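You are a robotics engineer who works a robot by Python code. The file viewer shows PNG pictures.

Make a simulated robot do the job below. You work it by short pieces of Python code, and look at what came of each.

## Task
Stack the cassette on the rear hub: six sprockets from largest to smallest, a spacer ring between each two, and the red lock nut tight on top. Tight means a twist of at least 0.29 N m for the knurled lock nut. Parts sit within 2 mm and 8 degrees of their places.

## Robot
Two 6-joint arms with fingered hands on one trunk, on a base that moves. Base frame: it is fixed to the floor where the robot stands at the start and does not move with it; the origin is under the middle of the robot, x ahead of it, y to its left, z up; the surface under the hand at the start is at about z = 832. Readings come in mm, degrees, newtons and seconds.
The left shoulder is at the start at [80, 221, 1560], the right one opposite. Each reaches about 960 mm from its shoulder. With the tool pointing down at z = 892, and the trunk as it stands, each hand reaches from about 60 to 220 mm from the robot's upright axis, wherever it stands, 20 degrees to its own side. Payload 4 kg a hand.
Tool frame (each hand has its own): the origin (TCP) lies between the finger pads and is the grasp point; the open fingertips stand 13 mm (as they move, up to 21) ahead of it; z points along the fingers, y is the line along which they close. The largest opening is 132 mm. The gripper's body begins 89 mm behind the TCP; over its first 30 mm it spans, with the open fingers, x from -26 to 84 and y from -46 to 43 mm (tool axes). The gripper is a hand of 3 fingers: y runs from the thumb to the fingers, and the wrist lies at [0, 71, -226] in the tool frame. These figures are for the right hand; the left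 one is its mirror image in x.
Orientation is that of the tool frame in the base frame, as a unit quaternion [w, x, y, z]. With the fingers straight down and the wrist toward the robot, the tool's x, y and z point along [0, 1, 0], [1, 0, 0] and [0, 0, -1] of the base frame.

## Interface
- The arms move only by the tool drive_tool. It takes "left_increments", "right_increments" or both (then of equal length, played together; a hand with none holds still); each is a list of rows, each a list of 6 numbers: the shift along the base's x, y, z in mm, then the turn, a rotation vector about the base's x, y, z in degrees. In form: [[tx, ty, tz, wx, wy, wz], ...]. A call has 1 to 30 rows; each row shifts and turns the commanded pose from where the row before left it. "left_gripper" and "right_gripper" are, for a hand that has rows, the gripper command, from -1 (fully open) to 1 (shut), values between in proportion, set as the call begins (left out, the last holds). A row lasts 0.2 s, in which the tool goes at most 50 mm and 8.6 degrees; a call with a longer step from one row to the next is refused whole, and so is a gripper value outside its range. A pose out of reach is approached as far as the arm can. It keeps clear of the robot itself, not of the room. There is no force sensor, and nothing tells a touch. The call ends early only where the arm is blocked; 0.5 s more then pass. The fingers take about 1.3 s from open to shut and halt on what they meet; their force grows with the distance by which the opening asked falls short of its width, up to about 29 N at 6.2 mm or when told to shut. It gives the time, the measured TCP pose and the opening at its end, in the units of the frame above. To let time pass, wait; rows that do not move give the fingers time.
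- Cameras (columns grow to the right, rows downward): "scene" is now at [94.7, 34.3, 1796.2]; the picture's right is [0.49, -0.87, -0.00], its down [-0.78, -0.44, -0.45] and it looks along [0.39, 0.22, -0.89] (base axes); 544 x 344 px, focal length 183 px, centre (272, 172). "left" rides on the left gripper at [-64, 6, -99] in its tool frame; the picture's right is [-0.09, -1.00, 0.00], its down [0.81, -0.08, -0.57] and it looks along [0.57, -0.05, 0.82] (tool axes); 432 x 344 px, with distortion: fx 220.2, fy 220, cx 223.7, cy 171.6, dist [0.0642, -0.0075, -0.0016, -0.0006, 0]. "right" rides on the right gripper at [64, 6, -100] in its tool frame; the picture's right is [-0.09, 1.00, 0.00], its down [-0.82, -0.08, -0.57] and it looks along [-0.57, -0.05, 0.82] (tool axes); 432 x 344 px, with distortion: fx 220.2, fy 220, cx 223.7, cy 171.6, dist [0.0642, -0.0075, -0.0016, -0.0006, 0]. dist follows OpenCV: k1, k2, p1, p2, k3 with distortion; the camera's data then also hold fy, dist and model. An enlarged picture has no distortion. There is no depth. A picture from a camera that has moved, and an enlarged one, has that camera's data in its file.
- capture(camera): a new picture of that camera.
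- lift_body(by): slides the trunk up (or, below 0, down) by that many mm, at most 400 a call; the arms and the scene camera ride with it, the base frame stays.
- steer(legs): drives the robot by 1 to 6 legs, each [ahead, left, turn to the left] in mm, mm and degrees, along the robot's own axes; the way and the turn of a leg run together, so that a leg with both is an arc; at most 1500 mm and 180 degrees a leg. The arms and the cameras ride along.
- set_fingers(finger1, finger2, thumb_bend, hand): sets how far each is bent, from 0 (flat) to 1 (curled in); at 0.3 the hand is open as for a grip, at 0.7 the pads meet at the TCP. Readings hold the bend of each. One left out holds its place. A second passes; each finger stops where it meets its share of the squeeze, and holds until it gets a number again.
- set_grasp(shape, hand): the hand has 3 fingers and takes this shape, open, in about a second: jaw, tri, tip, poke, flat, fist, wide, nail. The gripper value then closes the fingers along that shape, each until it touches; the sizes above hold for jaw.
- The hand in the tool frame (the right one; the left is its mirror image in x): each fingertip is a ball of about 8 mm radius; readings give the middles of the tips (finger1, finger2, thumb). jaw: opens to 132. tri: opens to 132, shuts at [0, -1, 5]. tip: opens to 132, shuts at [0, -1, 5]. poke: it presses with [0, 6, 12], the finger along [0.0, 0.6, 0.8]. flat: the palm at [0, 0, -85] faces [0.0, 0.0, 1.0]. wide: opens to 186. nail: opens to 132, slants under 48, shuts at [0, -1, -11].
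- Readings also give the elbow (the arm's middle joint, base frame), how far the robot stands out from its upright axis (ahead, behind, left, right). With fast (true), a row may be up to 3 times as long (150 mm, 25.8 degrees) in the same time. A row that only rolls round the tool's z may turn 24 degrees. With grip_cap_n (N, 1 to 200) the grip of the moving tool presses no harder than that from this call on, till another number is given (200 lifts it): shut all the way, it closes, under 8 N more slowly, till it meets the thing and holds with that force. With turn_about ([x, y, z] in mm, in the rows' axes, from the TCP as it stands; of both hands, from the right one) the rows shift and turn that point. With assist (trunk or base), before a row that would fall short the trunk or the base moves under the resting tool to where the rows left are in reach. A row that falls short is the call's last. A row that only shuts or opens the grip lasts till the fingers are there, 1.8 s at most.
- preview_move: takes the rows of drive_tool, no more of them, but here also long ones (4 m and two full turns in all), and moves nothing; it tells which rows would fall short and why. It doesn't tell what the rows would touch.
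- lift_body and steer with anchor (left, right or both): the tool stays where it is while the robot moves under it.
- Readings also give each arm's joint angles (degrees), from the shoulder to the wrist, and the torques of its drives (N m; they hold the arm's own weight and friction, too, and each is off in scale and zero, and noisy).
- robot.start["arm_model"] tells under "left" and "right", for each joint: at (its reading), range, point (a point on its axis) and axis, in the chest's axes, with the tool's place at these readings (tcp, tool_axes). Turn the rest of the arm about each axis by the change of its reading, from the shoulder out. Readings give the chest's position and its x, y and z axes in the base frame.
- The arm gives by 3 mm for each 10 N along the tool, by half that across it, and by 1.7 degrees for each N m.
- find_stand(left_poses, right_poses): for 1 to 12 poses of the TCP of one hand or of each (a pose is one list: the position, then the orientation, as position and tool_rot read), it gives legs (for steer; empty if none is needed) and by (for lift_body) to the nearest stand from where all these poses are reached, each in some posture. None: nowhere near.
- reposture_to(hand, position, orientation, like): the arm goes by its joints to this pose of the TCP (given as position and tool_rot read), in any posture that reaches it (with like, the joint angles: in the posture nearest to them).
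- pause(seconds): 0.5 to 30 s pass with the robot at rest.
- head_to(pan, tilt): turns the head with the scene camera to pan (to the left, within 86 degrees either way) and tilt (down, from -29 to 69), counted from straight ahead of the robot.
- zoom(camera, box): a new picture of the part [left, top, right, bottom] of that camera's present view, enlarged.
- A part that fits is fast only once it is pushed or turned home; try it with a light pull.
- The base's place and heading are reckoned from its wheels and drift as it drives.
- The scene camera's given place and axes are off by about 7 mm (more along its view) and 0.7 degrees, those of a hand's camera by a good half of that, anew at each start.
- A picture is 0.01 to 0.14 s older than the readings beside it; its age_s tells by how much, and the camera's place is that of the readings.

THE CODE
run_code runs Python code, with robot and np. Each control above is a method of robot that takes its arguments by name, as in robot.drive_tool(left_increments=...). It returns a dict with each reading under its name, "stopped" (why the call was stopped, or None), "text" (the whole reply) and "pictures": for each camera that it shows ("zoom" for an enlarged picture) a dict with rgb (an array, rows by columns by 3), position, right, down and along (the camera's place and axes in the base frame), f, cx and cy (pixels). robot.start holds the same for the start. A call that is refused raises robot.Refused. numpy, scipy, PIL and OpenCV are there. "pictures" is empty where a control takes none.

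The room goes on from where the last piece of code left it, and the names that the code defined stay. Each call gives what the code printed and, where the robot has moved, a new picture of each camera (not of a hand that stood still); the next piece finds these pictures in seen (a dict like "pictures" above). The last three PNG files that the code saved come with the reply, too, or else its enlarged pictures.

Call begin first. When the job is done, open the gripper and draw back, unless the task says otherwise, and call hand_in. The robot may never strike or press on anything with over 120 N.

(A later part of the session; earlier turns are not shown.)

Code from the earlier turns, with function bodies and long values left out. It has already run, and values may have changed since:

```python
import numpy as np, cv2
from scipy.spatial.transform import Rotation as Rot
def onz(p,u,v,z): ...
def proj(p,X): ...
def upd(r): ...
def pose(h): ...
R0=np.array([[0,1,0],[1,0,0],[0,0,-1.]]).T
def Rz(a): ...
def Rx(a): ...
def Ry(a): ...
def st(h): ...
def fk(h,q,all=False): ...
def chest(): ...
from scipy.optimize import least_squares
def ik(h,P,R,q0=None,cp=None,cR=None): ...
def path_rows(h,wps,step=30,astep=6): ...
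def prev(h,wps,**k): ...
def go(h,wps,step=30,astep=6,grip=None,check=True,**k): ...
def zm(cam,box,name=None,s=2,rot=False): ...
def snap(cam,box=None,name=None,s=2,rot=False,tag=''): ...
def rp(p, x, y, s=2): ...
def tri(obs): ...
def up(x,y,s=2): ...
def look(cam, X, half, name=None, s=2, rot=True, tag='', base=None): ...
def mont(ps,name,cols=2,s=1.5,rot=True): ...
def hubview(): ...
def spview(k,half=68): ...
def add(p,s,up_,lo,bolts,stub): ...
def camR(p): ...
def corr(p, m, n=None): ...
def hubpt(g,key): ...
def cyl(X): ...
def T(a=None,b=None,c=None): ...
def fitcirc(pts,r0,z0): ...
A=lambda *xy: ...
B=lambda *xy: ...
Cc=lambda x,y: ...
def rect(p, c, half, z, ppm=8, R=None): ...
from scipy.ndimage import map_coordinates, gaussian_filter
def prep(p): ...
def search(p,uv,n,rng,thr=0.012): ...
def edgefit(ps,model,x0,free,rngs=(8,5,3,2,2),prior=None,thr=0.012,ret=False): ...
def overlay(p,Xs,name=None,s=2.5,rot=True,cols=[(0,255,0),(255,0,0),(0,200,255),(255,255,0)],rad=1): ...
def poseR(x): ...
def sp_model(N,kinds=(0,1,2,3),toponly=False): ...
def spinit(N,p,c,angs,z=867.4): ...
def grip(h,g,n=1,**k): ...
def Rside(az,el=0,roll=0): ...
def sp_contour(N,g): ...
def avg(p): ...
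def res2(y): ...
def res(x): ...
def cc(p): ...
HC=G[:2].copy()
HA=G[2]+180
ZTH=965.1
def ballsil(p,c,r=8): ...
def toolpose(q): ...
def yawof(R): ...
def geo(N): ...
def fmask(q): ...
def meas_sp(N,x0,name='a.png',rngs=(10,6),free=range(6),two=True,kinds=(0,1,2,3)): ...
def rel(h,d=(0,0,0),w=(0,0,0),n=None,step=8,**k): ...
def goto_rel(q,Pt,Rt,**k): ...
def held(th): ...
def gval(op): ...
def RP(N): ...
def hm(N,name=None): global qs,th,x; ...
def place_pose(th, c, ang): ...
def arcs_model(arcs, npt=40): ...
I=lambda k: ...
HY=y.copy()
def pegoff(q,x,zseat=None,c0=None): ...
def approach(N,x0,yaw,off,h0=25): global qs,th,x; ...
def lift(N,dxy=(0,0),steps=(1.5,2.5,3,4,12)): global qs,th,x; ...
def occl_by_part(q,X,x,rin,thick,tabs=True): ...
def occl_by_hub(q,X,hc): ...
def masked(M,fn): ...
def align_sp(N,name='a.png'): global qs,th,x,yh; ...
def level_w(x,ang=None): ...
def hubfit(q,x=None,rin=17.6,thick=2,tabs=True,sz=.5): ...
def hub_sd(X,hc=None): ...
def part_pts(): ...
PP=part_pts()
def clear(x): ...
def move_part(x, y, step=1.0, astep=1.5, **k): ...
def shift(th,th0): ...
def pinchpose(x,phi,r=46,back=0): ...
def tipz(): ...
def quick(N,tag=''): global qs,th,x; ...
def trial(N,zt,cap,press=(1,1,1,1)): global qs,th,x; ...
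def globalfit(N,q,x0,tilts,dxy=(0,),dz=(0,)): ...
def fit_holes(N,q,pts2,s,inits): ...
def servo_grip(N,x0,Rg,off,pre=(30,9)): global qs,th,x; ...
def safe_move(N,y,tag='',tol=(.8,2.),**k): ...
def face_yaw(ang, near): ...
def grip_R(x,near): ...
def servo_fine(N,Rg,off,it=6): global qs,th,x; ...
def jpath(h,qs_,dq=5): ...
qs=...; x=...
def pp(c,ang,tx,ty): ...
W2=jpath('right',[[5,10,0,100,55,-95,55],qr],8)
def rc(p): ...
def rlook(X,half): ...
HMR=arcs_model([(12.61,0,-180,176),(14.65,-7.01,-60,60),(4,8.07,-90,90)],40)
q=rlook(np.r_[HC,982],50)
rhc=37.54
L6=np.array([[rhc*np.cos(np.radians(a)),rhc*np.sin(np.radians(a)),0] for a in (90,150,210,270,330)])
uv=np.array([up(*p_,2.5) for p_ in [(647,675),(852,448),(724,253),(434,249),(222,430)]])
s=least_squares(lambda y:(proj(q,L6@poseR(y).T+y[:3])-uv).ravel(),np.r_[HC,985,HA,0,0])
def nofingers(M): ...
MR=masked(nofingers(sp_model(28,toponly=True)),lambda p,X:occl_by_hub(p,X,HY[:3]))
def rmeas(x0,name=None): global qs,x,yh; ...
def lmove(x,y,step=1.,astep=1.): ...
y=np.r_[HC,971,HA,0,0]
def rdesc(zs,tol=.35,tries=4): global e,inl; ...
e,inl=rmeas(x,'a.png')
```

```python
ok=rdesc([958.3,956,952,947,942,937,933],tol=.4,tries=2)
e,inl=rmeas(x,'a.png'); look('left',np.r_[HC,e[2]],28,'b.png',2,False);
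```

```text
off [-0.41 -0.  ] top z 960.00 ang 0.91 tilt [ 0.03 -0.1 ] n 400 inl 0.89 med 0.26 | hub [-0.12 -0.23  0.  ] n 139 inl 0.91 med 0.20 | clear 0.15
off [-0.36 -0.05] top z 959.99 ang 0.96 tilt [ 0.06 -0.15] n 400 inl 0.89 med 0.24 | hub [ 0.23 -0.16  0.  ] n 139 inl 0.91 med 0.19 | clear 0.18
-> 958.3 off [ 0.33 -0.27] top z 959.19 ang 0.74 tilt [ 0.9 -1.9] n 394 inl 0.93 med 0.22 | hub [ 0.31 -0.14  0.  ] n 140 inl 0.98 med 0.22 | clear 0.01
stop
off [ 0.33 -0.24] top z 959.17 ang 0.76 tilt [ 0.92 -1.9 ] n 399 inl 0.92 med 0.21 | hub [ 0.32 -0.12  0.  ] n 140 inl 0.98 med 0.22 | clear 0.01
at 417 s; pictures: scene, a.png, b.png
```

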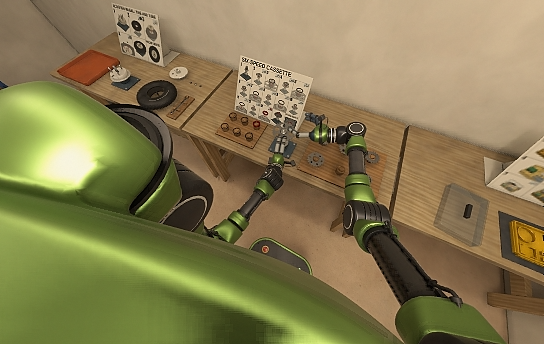

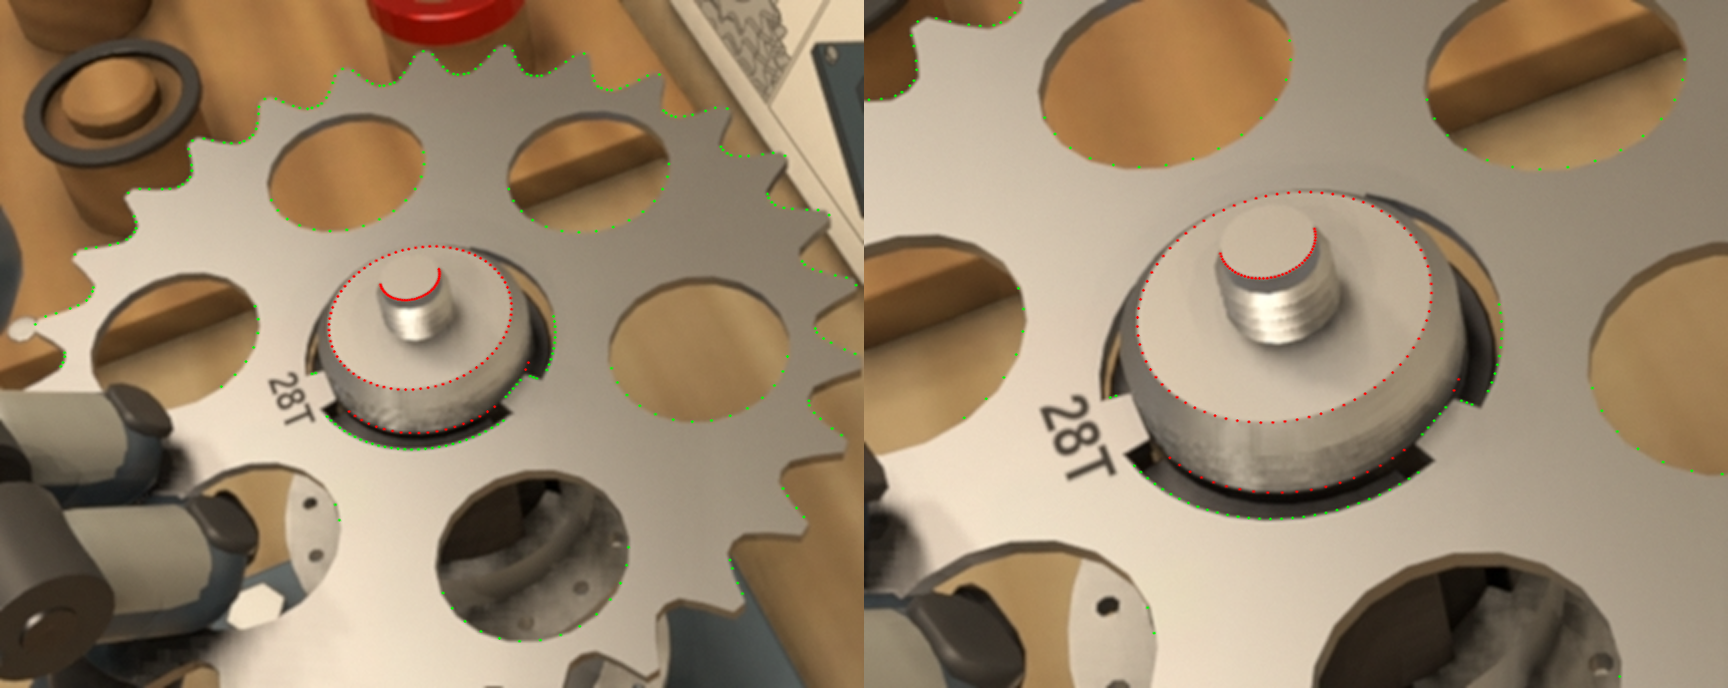

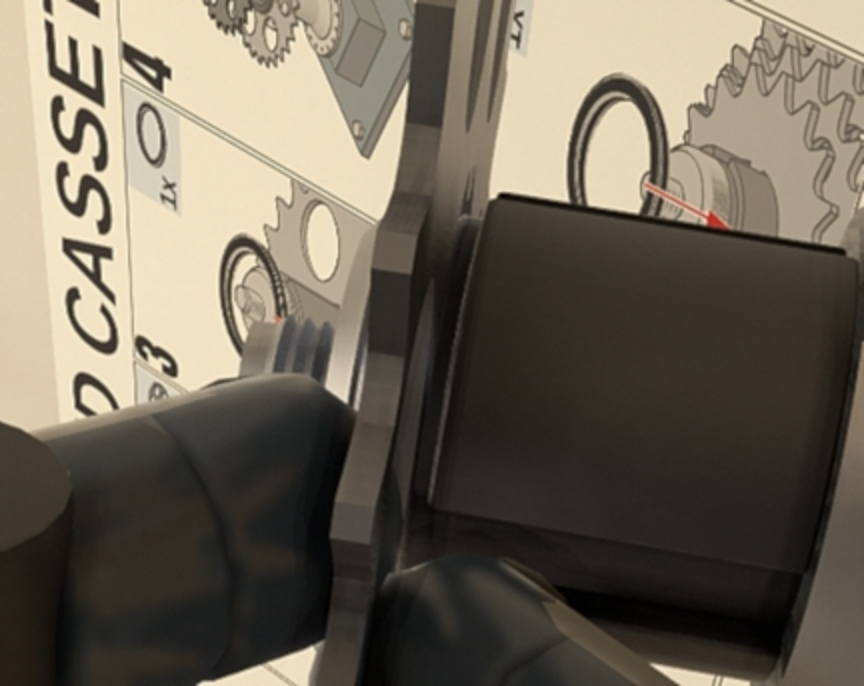

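```python
rel('left',[-.6,.5,0],n=2); e,inl=rmeas(x)
def rdown(zt,maxtilt=2.5):
    global e,inl
    x0=x.copy(); dz=zt-e[2]
    # step sideways away from the touching side
    d=-e[:2]*(.7 if np.hypot(*e[:2])>.3 else 0)
    rel('left',[d[0],d[1],dz],step=.8); y=x0.copy(); y[2]+=dz*.8; print('->',zt,end=' '); e,inl=rmeas(y)
    return inl>.8 and np.hypot(*x[4:6])<maxtilt
for zt in (957.5,955.5,952.5):
    if not rdown(zt): break
e,inl=rmeas(x,'a.png'); look('left',np.r_[HC,e[2]],28,'b.png',2,False);
```

```text
off [ 0.34 -0.25] top z 959.11 ang 0.70 tilt [ 1.05 -2.24] n 400 inl 0.93 med 0.22 | hub [ 0.36 -0.03  0.  ] n 140 inl 0.99 med 0.20 | clear -0.02
-> 957.5 off [ 0.14 -0.22] top z 959.01 ang 0.56 tilt [ 1.31 -2.96] n 394 inl 0.93 med 0.20 | hub [ 0.17 -0.16  0.  ] n 140 inl 0.93 med 0.20 | clear 0.16
off [ 0.15 -0.24] top z 959.07 ang 0.55 tilt [ 1.3  -2.98] n 398 inl 0.93 med 0.23 | hub [ 0.17 -0.17  0.  ] n 140 inl 0.93 med 0.19 | clear 0.14
at 419 s; pictures: scene, a.png, b.png
```

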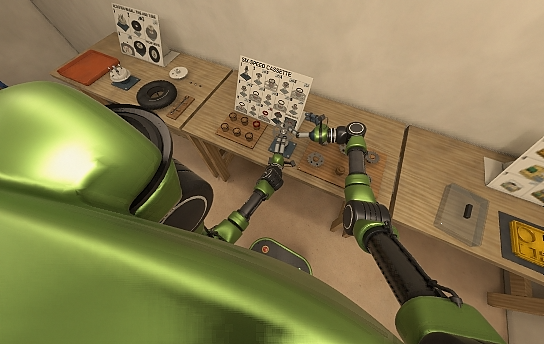

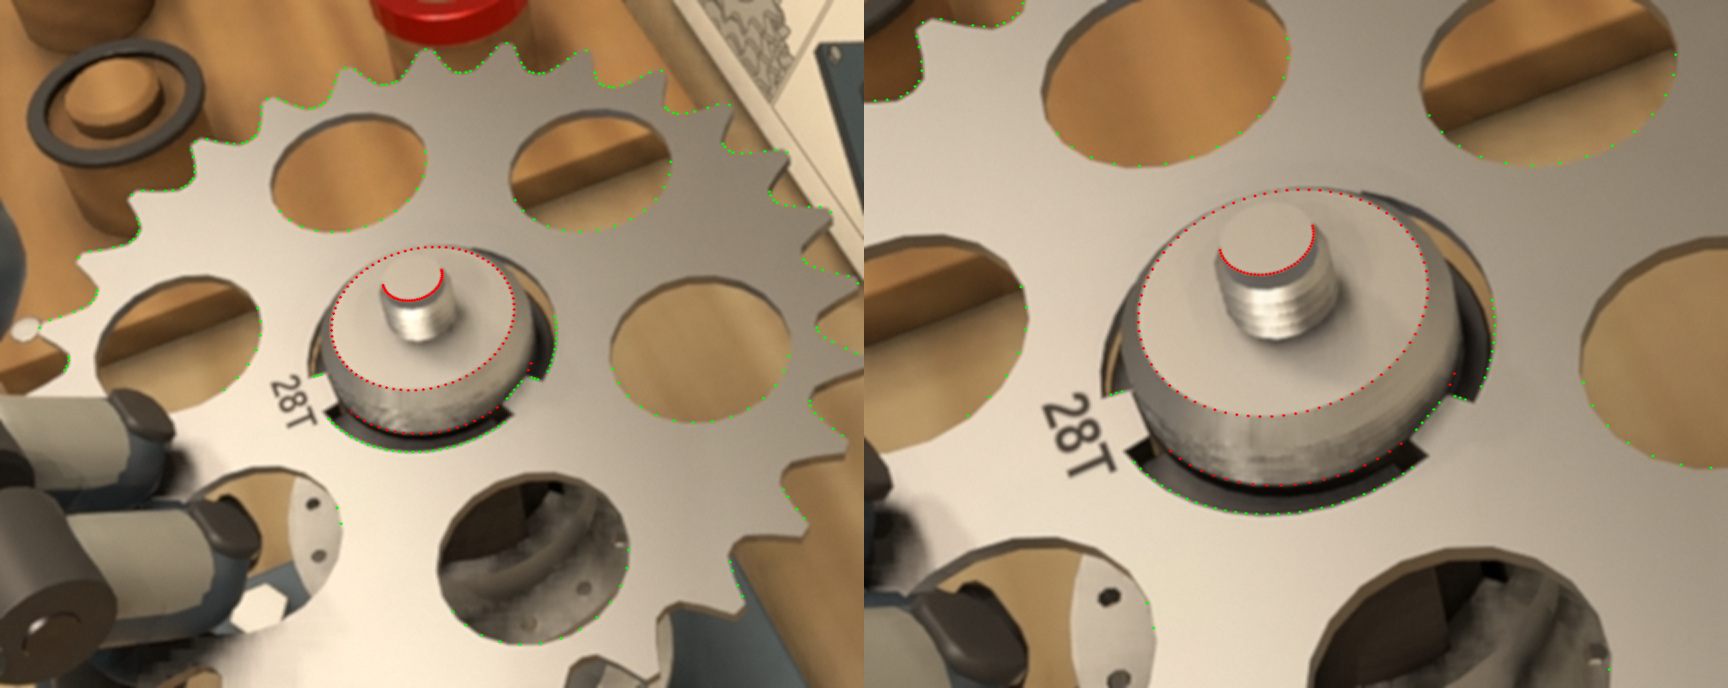

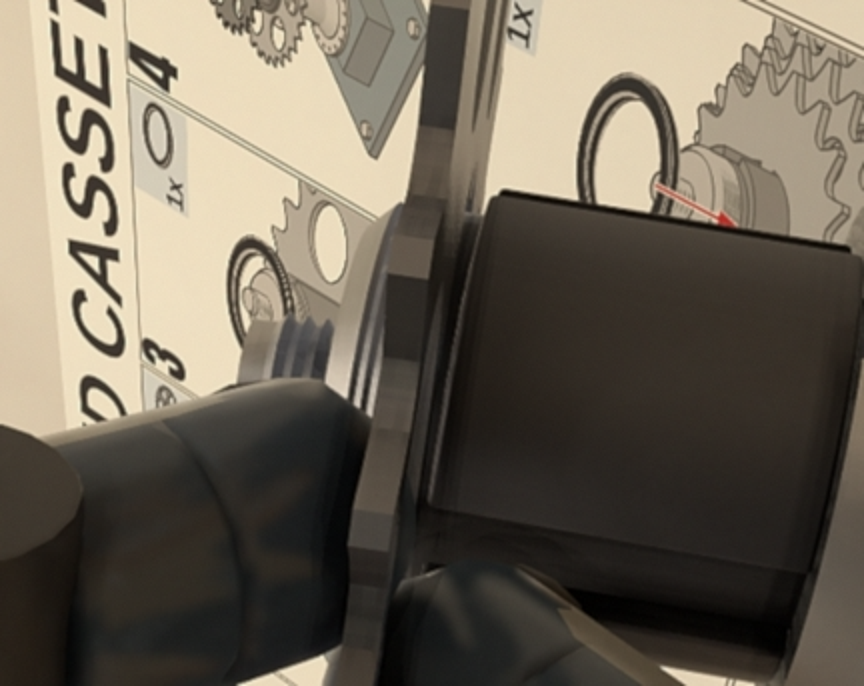

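```python
for d in ([.2,.8,0],[0,.5,0]):
    rel('left',d,n=3); e,inl=rmeas(x)
    if np.hypot(*x[4:6])<1.5: break
e,inl=rmeas(x,'a.png'); look('left',np.r_[HC,e[2]],28,'b.png',2,False);
```

```text
off [-0.54  0.42] top z 956.80 ang 0.25 tilt [ 0.35 -0.86] n 412 inl 0.92 med 0.21 | hub [ 0.37 -0.01  0.  ] n 145 inl 0.97 med 0.18 | clear -0.25
off [-0.56  0.43] top z 956.76 ang 0.25 tilt [ 0.36 -0.86] n 409 inl 0.93 med 0.21 | hub [ 0.37 -0.01  0.  ] n 145 inl 0.98 med 0.19 | clear -0.27
at 419 s; pictures: scene, a.png, b.png
```

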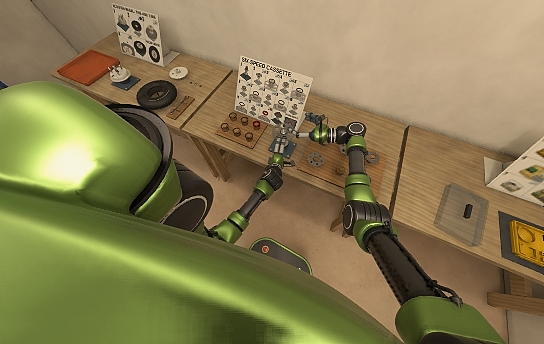

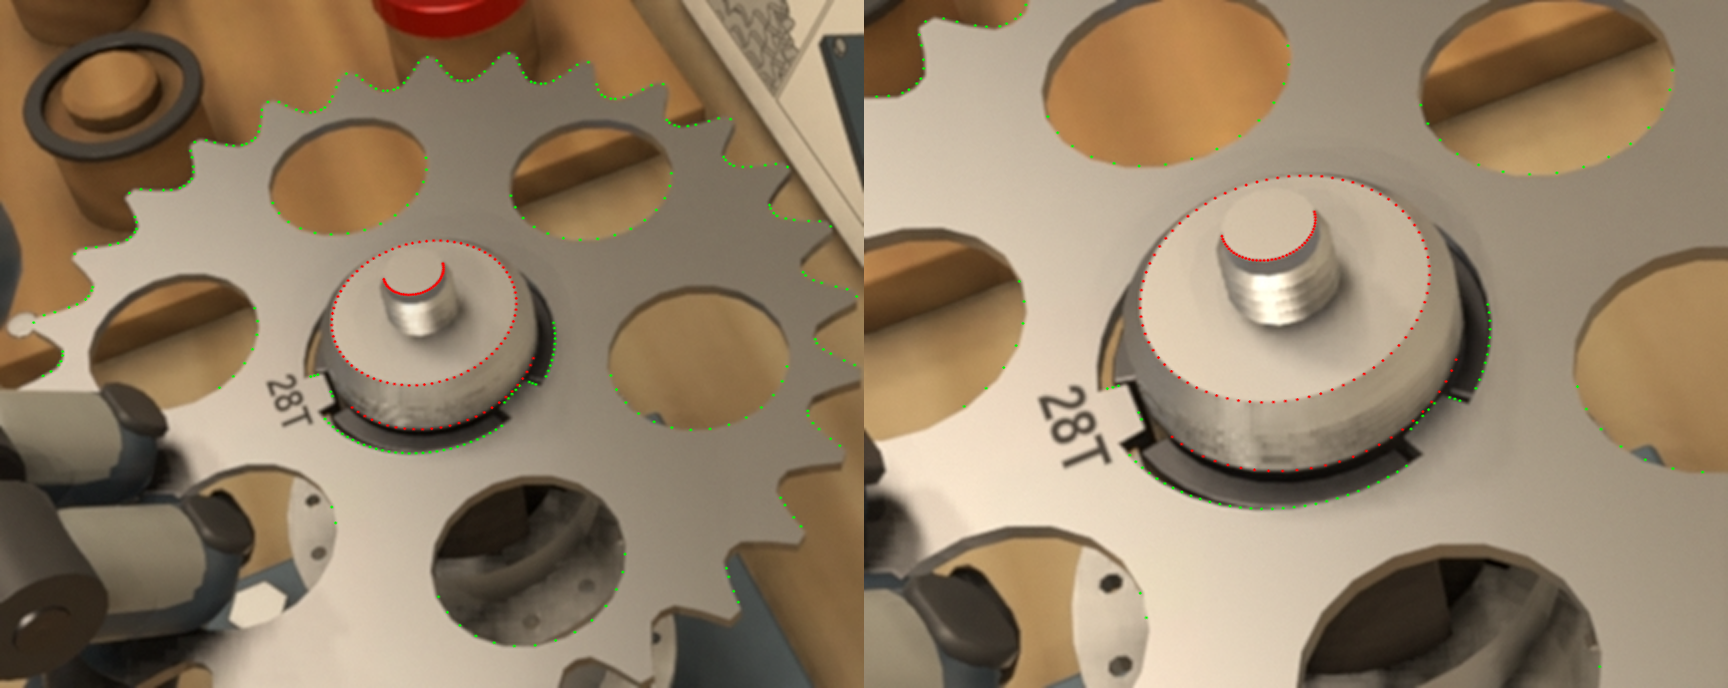

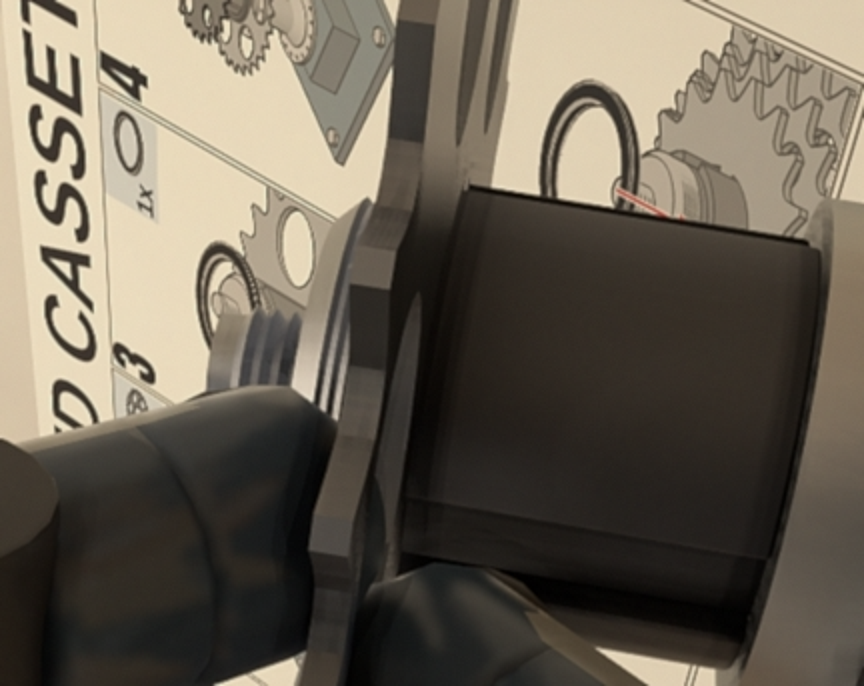

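```python
for k in range(30):
    t=np.hypot(*x[4:6]); o=e[:2]/max(np.hypot(*e[:2]),1e-6)
    if e[2]<932.2: break
    if t>1.6:
        rel('left',[-o[0]*.6,-o[1]*.6,0.],n=2); y=x.copy()
    else:
        dz=max(-3,931.5-e[2]); g=.45 if np.hypot(*e[:2])>.35 else 0
        rel('left',[-o[0]*g,-o[1]*g,dz],step=.8); y=x.copy(); y[2]+=dz*.8
    e,inl=rmeas(y)
    if inl<.78 or np.hypot(*x[4:6])>5: print('stop'); break
e,inl=rmeas(x,'a.png'); look('left',np.r_[HC,e[2]],28,'b.png',2,False);
```

```text
off [0.34 0.29] top z 953.19 ang 0.50 tilt [ 0.41 -1.08] n 385 inl 0.92 med 0.23 | hub [ 0.25 -0.1   0.  ] n 145 inl 0.99 med 0.18 | clear -0.01
off [-0.3   0.62] top z 950.60 ang 0.05 tilt [ 0.36 -0.85] n 380 inl 0.92 med 0.20 | hub [ 0.2  -0.02  0.  ] n 144 inl 0.97 med 0.19 | clear -0.26
off [0.21 0.21] top z 947.17 ang 0.23 tilt [ 0.36 -0.96] n 375 inl 0.93 med 0.20 | hub [ 0.26 -0.13  0.  ] n 145 inl 0.90 med 0.21 | clear 0.14
off [-0.11  0.31] top z 944.02 ang 0.26 tilt [ 0.35 -0.91] n 373 inl 0.91 med 0.20 | hub [ 0.25 -0.03  0.  ] n 145 inl 0.88 med 0.22 | clear 0.10
off [0.13 0.22] top z 941.75 ang 0.72 tilt [ 0.44 -1.1 ] n 370 inl 0.92 med 0.20 | hub [ 0.29 -0.08  0.  ] n 145 inl 0.88 med 0.20 | clear 0.21
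off [-0.27  0.45] top z 938.10 ang 0.57 tilt [ 0.39 -1.11] n 369 inl 0.95 med 0.20 | hub [ 0.29 -0.1   0.  ] n 145 inl 0.88 med 0.21 | clear -0.10
off [-0.14  0.29] top z 934.56 ang 0.48 tilt [ 0.33 -0.98] n 361 inl 0.94 med 0.19 | hub [ 0.33 -0.    0.  ] n 145 inl 0.88 med 0.19 | clear 0.11
off [0.22 0.2 ] top z 931.78 ang 1.70 tilt [ 0.42 -1.44] n 368 inl 0.93 med 0.18 | hub [ 0.43 -0.15  0.  ] n 145 inl 0.90 med 0.19 | clear 0.10
off [0.22 0.23] top z 931.74 ang 1.71 tilt [ 0.44 -1.43] n 364 inl 0.93 med 0.19 | hub [ 0.44 -0.16  0.  ] n 145 inl 0.90 med 0.20 | clear 0.10
at 428 s; pictures: scene, left, a.png, b.png
```

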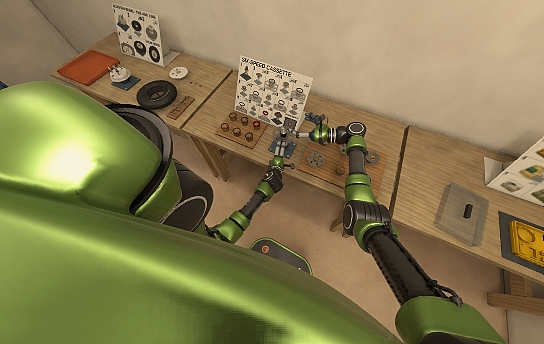

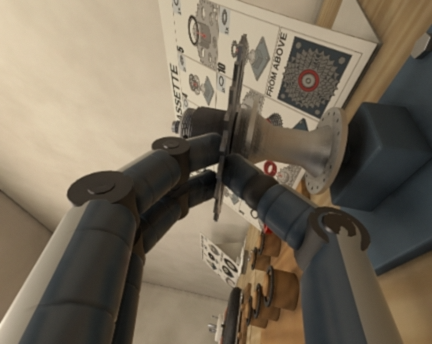

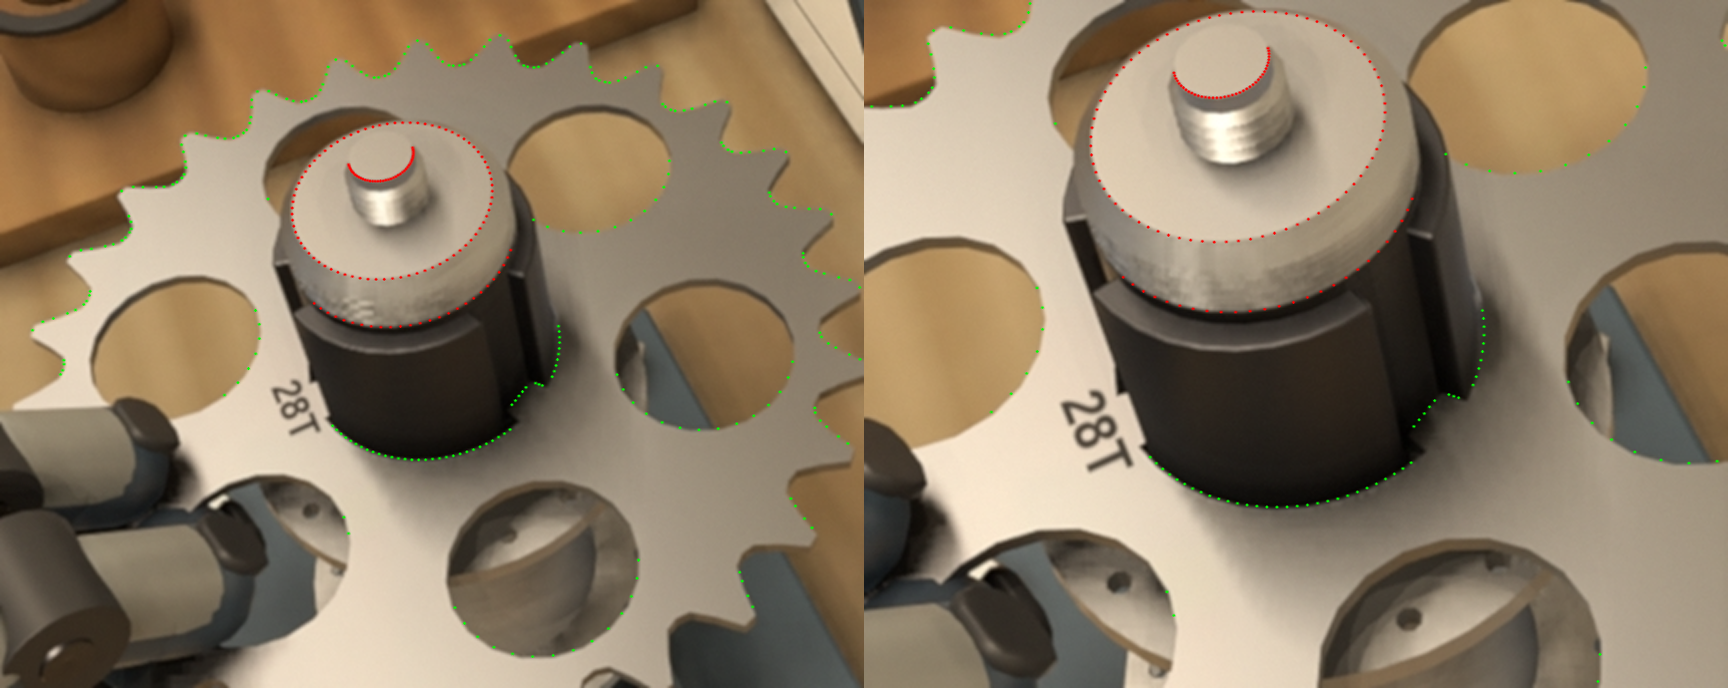

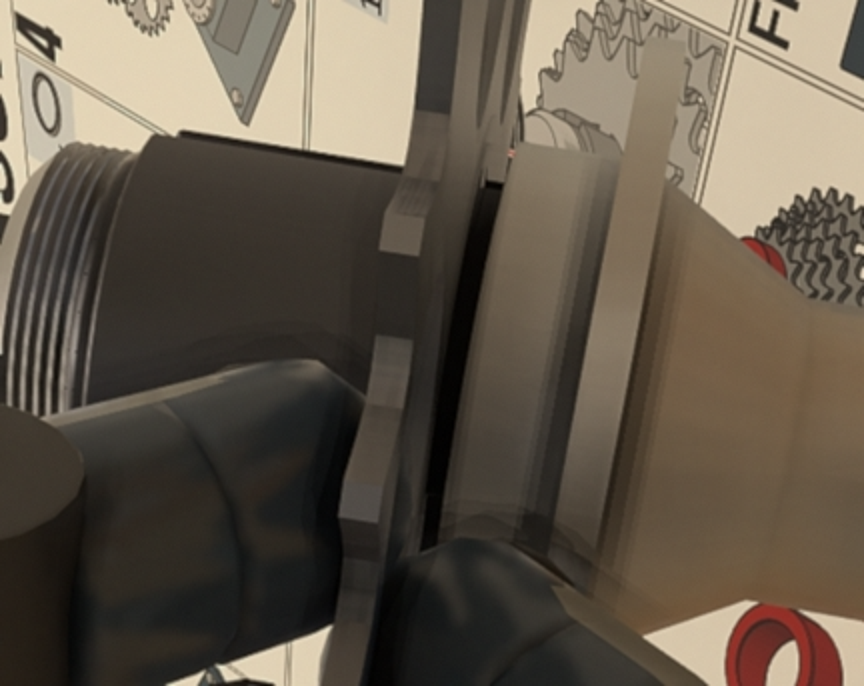

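```python
rel('left',[0,.5,-1.3],step=.5); e,inl=rmeas(x)
for op in (5,11,18): grip('left',gval(op),2)
e,inl=rmeas(np.r_[HC,930.8,HA,0,0])
P,R=pose('left'); d=-R[:,2].copy(); d[2]=0; d/=np.linalg.norm(d)
r=go('left',[(P+d*35,R)],step=4)
e,inl=rmeas(x,'a.png'); look('left',np.r_[HC,e[2]],28,'b.png',2,False);
```

```text
off [0.3  0.33] top z 930.16 ang 0.73 tilt [ 0.29 -0.96] n 370 inl 0.94 med 0.20 | hub [ 0.24 -0.04  0.  ] n 145 inl 0.91 med 0.21 | clear 0.02
0.9242424242424242 open 4.2 [[-11.9, 7.8, 5.0], [11.9, 9.1, 4.5], [0.3, -8.2, 2.5]] [0.7, 0.7, 0.69]
0.8333333333333334 open 10.3 [[-12.8, 13.3, 4.5], [11.9, 12.9, 4.7], [-0.9, -14.5, 3.8]] [0.67, 0.67, 0.67]
0.7272727272727273 open 17.4 [[-12.2, 17.6, 5.5], [11.7, 16.8, 5.2], [-0.3, -17.9, 4.2]] [0.64, 0.64, 0.65]
off [0.48 0.49] top z 929.55 ang 0.37 tilt [0.12 0.27] n 365 inl 0.95 med 0.17 | hub [ 0.3  -0.04  0.  ] n 145 inl 0.90 med 0.19 | clear -0.15
off [0.49 0.51] top z 929.51 ang 0.37 tilt [0.13 0.28] n 371 inl 0.95 med 0.19 | hub [ 0.33 -0.04  0.  ] n 145 inl 0.91 med 0.20 | clear -0.17
at 434 s; pictures: scene, left, a.png, b.png
```

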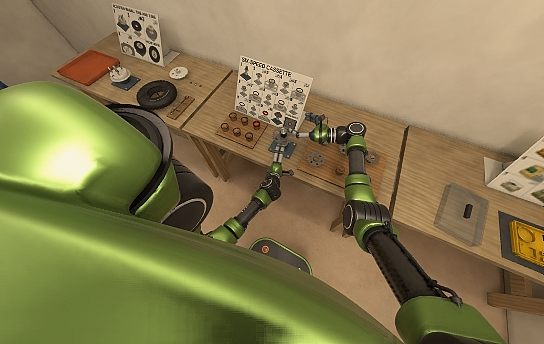

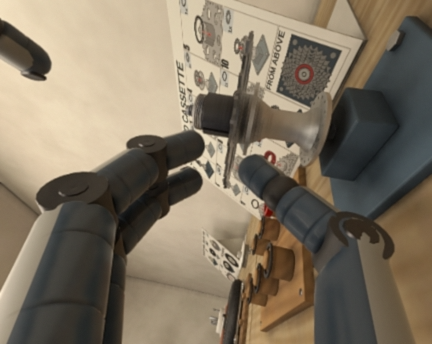

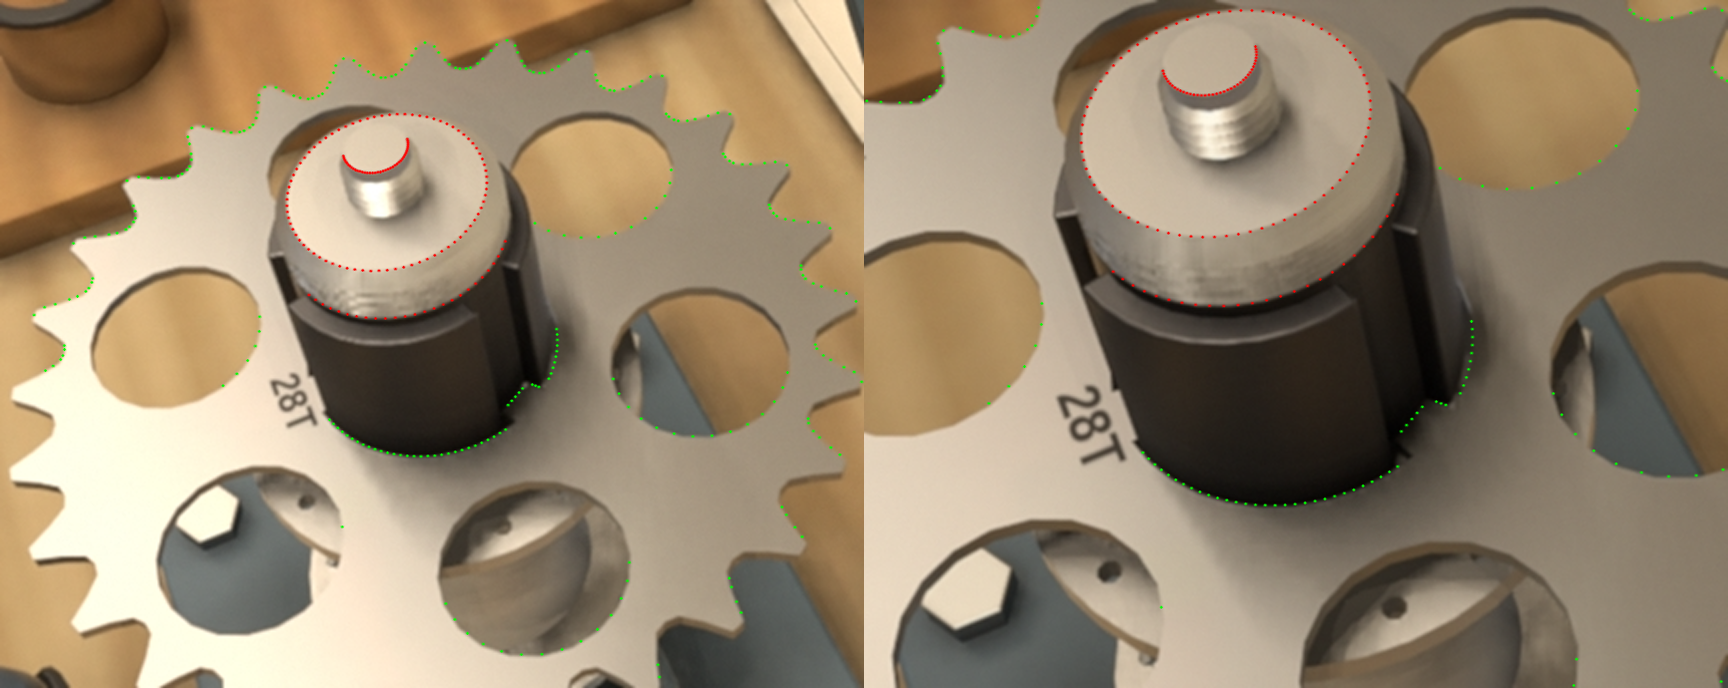

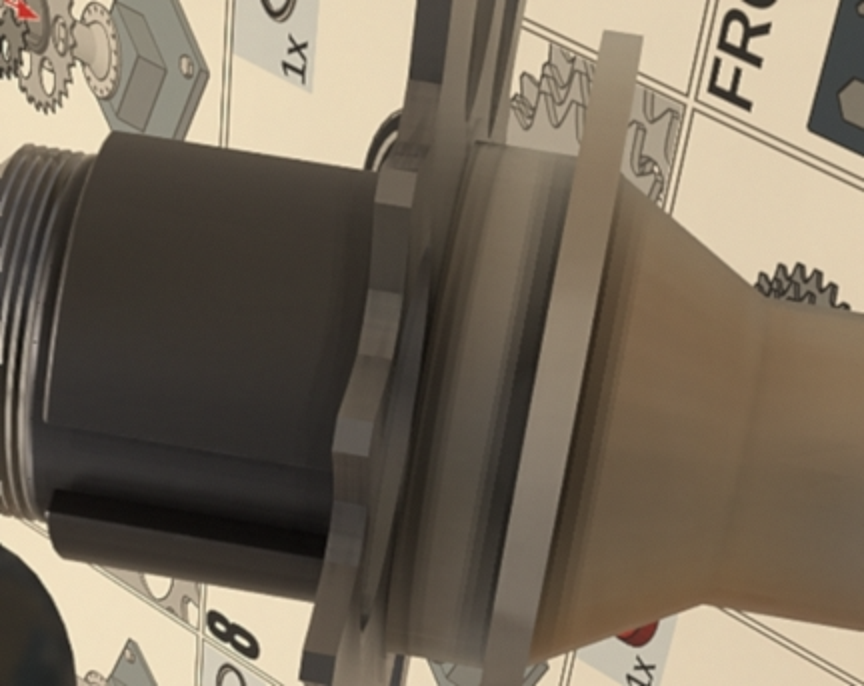

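```python
P,R=pose('left')
r=go('left',[(P+d*45+[0,10,0],R),(P+d*45+[0,10,110],R)],step=10)
Pr_,Rr_=pose('right')
r=go('right',[(Pr_+[0,-60,40],Rr_),W2[8],W2[6],W2[4],(W2[2][0]+[-60,-30,30],W2[2][1])],step=30,astep=6)
st('right')
r=upd(robot.lift_body(by=1560-chest()[0][2])); st('left')
qd,e_=ik('left',[370,420,1060],Rz(-105)@R0,q0=[10,0,0,100,-35,-90,-120]); print(qd.round(),e_)
W=jpath('left',[qd],10)
for P,R in W: print(P.round(),R[:,2].round(2))
```

```text
right t 442.8 p [ 373.  -109.1 1003.1] z [ 0.537  0.154 -0.829] y [ 0.225 -0.974 -0.036] open 92.2 q [17.9, -2.3, 0.0, 121.5, 55.3, -105.9, 70.1]
left t 445.1 p [ 372.3  358.2 1168. ] z [0.94  0.295 0.173] y [-0.168 -0.043  0.985] open 17.4 q [-12.0, -26.6, 0.0, 121.5, -36.6, -44.4, 44.0]
[   3.    7.    0.  105.  -38.  -96. -118.] 9.660183573169722e-11
[ 380.  355. 1165.] [0.96 0.24 0.15]
[ 392.  352. 1158.] [0.98 0.18 0.1 ]
[ 404.  350. 1150.] [0.99 0.13 0.04]
[ 414.  349. 1140.] [ 1.    0.08 -0.04]
[ 422.  350. 1129.] [ 0.99  0.04 -0.12]
[ 429.  351. 1118.] [ 0.98  0.01 -0.22]
[ 433.  353. 1106.] [ 0.95 -0.02 -0.32]
[ 436.  357. 1094.] [ 0.91 -0.04 -0.42]
[ 436.  361. 1083.] [ 0.85 -0.05 -0.53]
[ 434.  367. 1073.] [ 0.78 -0.06 -0.62]
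[ 429.  373. 1064.] [ 0.69 -0.06 -0.72]
[ 423.  380. 1057.] [ 0.6  -0.05 -0.8 ]
[ 415.  387. 1052.] [ 0.49 -0.05 -0.87]
[ 405.  395. 1050.] [ 0.38 -0.04 -0.93]
[ 394.  403. 1051.] [ 0.25 -0.03 -0.97]
[ 382.  411. 1054.] [ 0.13 -0.01 -0.99]
[ 370.  420. 1060.] [ 0.  0. -1.]
at 445 s; pictures: scene, right, left
```

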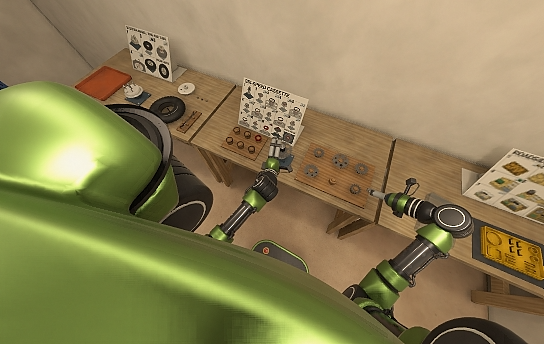

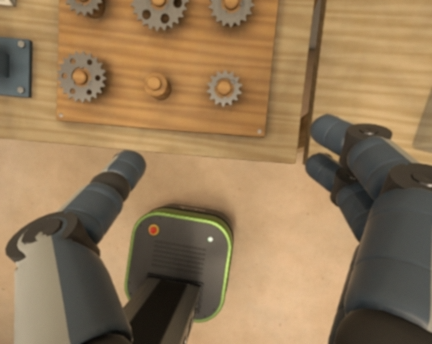

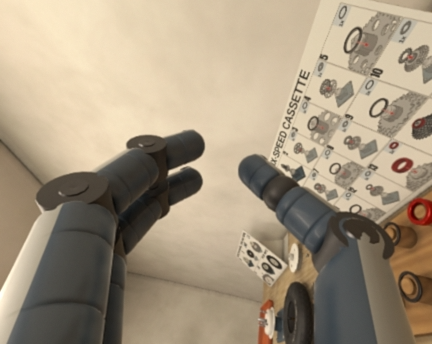

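```python
r=go('left',W,step=30,astep=6); grip('left',gval(80),1)
Pr_,Rr_=pose('right'); r=go('right',[([330,-260,1150],Rz(-20)@Rr_)],step=30); st('right')
r=upd(robot.steer(legs=[[140,0,0]])); print(r['robot x, y, heading'])
r=go('left',[([490,388,1010],Rz(-120)@R0)],step=15); st('left')
def hub_score(q,M,y):
    X,Tn,ok,_=M(y,q,None); uv=proj(q,X); t=proj(q,X+.05*Tn)-uv; t/=np.linalg.norm(t,axis=1)[:,None]; nn=np.stack([t[:,1],-t[:,0]],1)
    return uv[ok],nn[ok]
def gradfield(q):
    if '_g' not in q:
        im=np.stack([gaussian_filter(i,.8) for i in prep(q)],-1); q['_g']=(np.gradient(im,axis=1),np.gradient(im,axis=0))
    return q['_g']
def coarse(q,M,y,rng=30):
    # best picture shift of the model's edges, as a shift in x and y
    uv,nn=hub_score(q,M,y); gx,gy=gradfield(q); H,W_=gx.shape[:2]; s_=np.arange(-rng,rng+1)
    U=np.round(uv[:,0]).astype(int)[:,None,None]+s_[None,None,:]; V_=np.round(uv[:,1]).astype(int)[:,None,None]+s_[None,:,None]
    U,V_=np.broadcast_arrays(U,V_); ins=(U>=0)&(U<W_)&(V_>=0)&(V_<H); U=np.clip(U,0,W_-1); V_=np.clip(V_,0,H-1)
    a=gx[V_,U]*nn[:,0,None,None,None]+gy[V_,U]*nn[:,1,None,None,None]; b=gx[V_,U]*nn[:,1,None,None,None]-gy[V_,U]*nn[:,0,None,None,None]
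    a=np.linalg.norm(a,axis=-1); b=np.linalg.norm(b,axis=-1)
    sc=(np.clip(a-2*b,0,.04)*ins).mean(0); i,j=np.unravel_index(sc.argmax(),sc.shape)
    c=proj(q,y[:3])[0]+[s_[j],s_[i]]; y=y.copy(); y[:3]=onz(q,*c,y[2]); return y
HM3=arcs_model([(14.68,-2.04,95,265),(14.65,-7.01,-70,70),(12.61,0,-100,100),(4,8.07,-60,60)],50)
def hubfit(q,x=None,rin=17.6,thick=2,tabs=True,sz=.5,rng=25):
    M=HM3 if x is None else masked(HM3,lambda p,X:occl_by_part(p,X,x,rin,thick,tabs))
    y=coarse(q,M,HY,rng)
    y,info=edgefit([q],M,y,[0,1],(3,2),thr=.008)
    y,info=edgefit([q],M,y,[0,1,2],(3,2,2),thr=.008,prior=lambda y:np.full(25,(y[2]-ZTH)/sz*.05))
    return y,info,M
q=cc(look('left',HY[:3],26)); y,info,M=hubfit(q,rng=60); print((y[:3]-HY[:3]).round(2),info)
overlay(q,[M(y,q,None)[0]],'a.png',2)
q=fmask(cc(look('left',np.r_[y[:2],930],64))); M28=masked(sp_model(28),lambda p,X:occl_by_hub(p,X,y[:3]))
x,info=edgefit([q],M28,np.r_[y[:2],929.8,HA,0,0,geo(28)],range(6),(6,4,3,2)); print((x[:3]-y[:3]+[0,0,ZTH]).round(2),x[3:6].round(2),info)
overlay(q,[M28(x,q,None)[0]],'b.png',2);
```

```text
-0.21212121212121215 open 81.0 [[-11.9, 47.5, 6.3], [12.3, 48.4, 5.7], [-0.5, -48.4, 4.6]] [0.46, 0.46, 0.46]
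right t 457.1 p [ 329.9 -259.7 1148.3] z [ 0.557 -0.037 -0.829] y [-0.12  -0.992 -0.037] open 92.2 q [40.3, -2.9, 0.0, 125.2, 57.1, -109.5, 71.5]
[5.1, 113.6, 0.3]
left t 461.0 p [ 492.3  387.5 1007.7] z [-0.001  0.002 -1.   ] y [-0.497 -0.868 -0.001] open 81.4 q [-1.4, -0.8, 0.0, 105.6, -34.6, -84.1, -121.5]
[ 0.88 -0.68 -0.51] n 198 inl 0.99 med 0.10
[  0.51  -0.35 929.9 ] [183.63  -0.    -0.24] n 564 inl 0.88 med 0.24
at 461 s; pictures: scene, right, left, a.png, b.png
```

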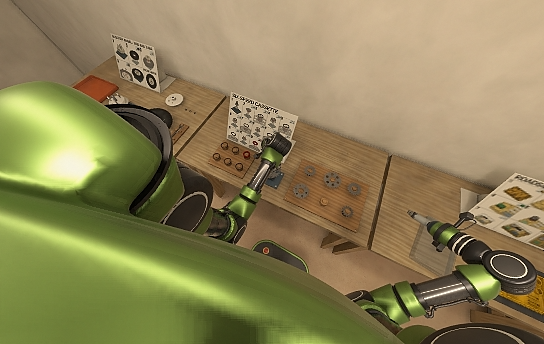

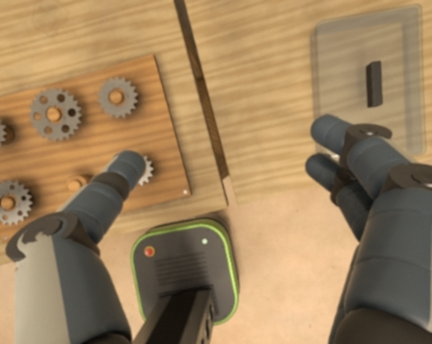

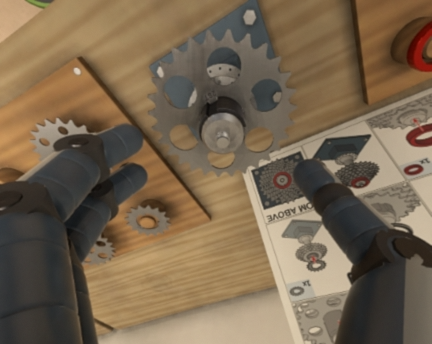

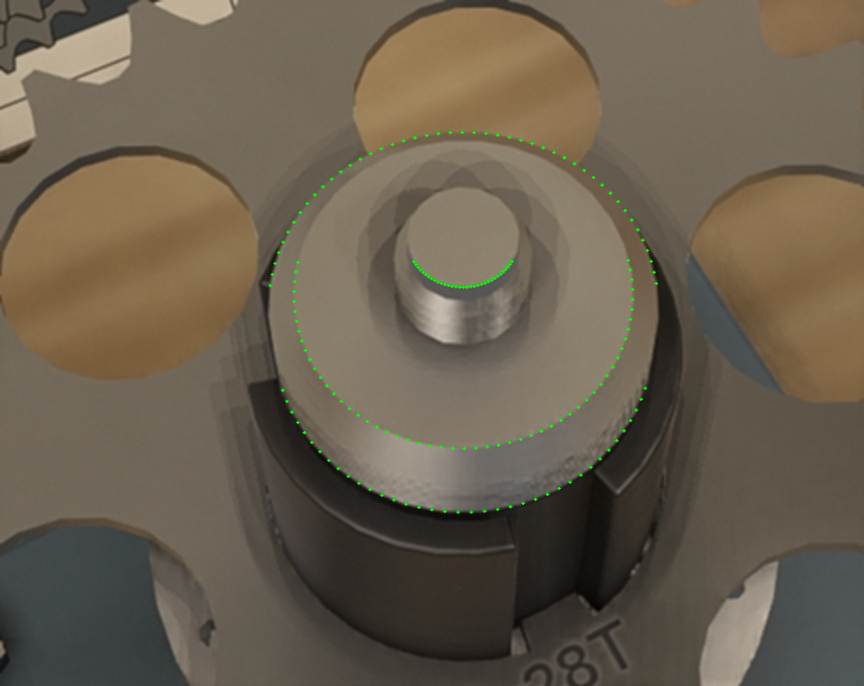

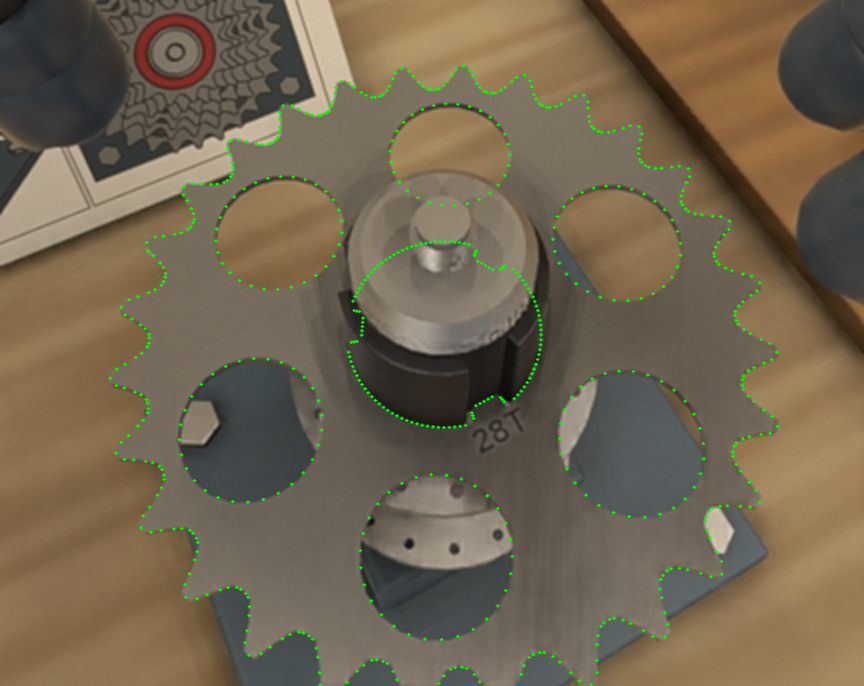

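```python
HY[:2]+=[.5,-.4]; HC=HY[:2].copy()
r=go('left',[([470,480,1020],Rz(-90)@R0),([450,600,930],Rz(-75)@R0)],step=20); st('left')
pa=look('left',[450,600,860],100,'a.png',2.5)
pb=look('left',[447,570,858],28,'b.png',2.5)
```

```text
left t 464.1 p [449.  600.2 932.4] z [ 0.    -0.002 -1.   ] y [ 0.254 -0.967  0.002] open 81.5 q [27.1, 7.8, 0.0, 82.9, -39.1, -82.3, -100.2]
at 464 s; pictures: scene, left, a.png, b.png
```

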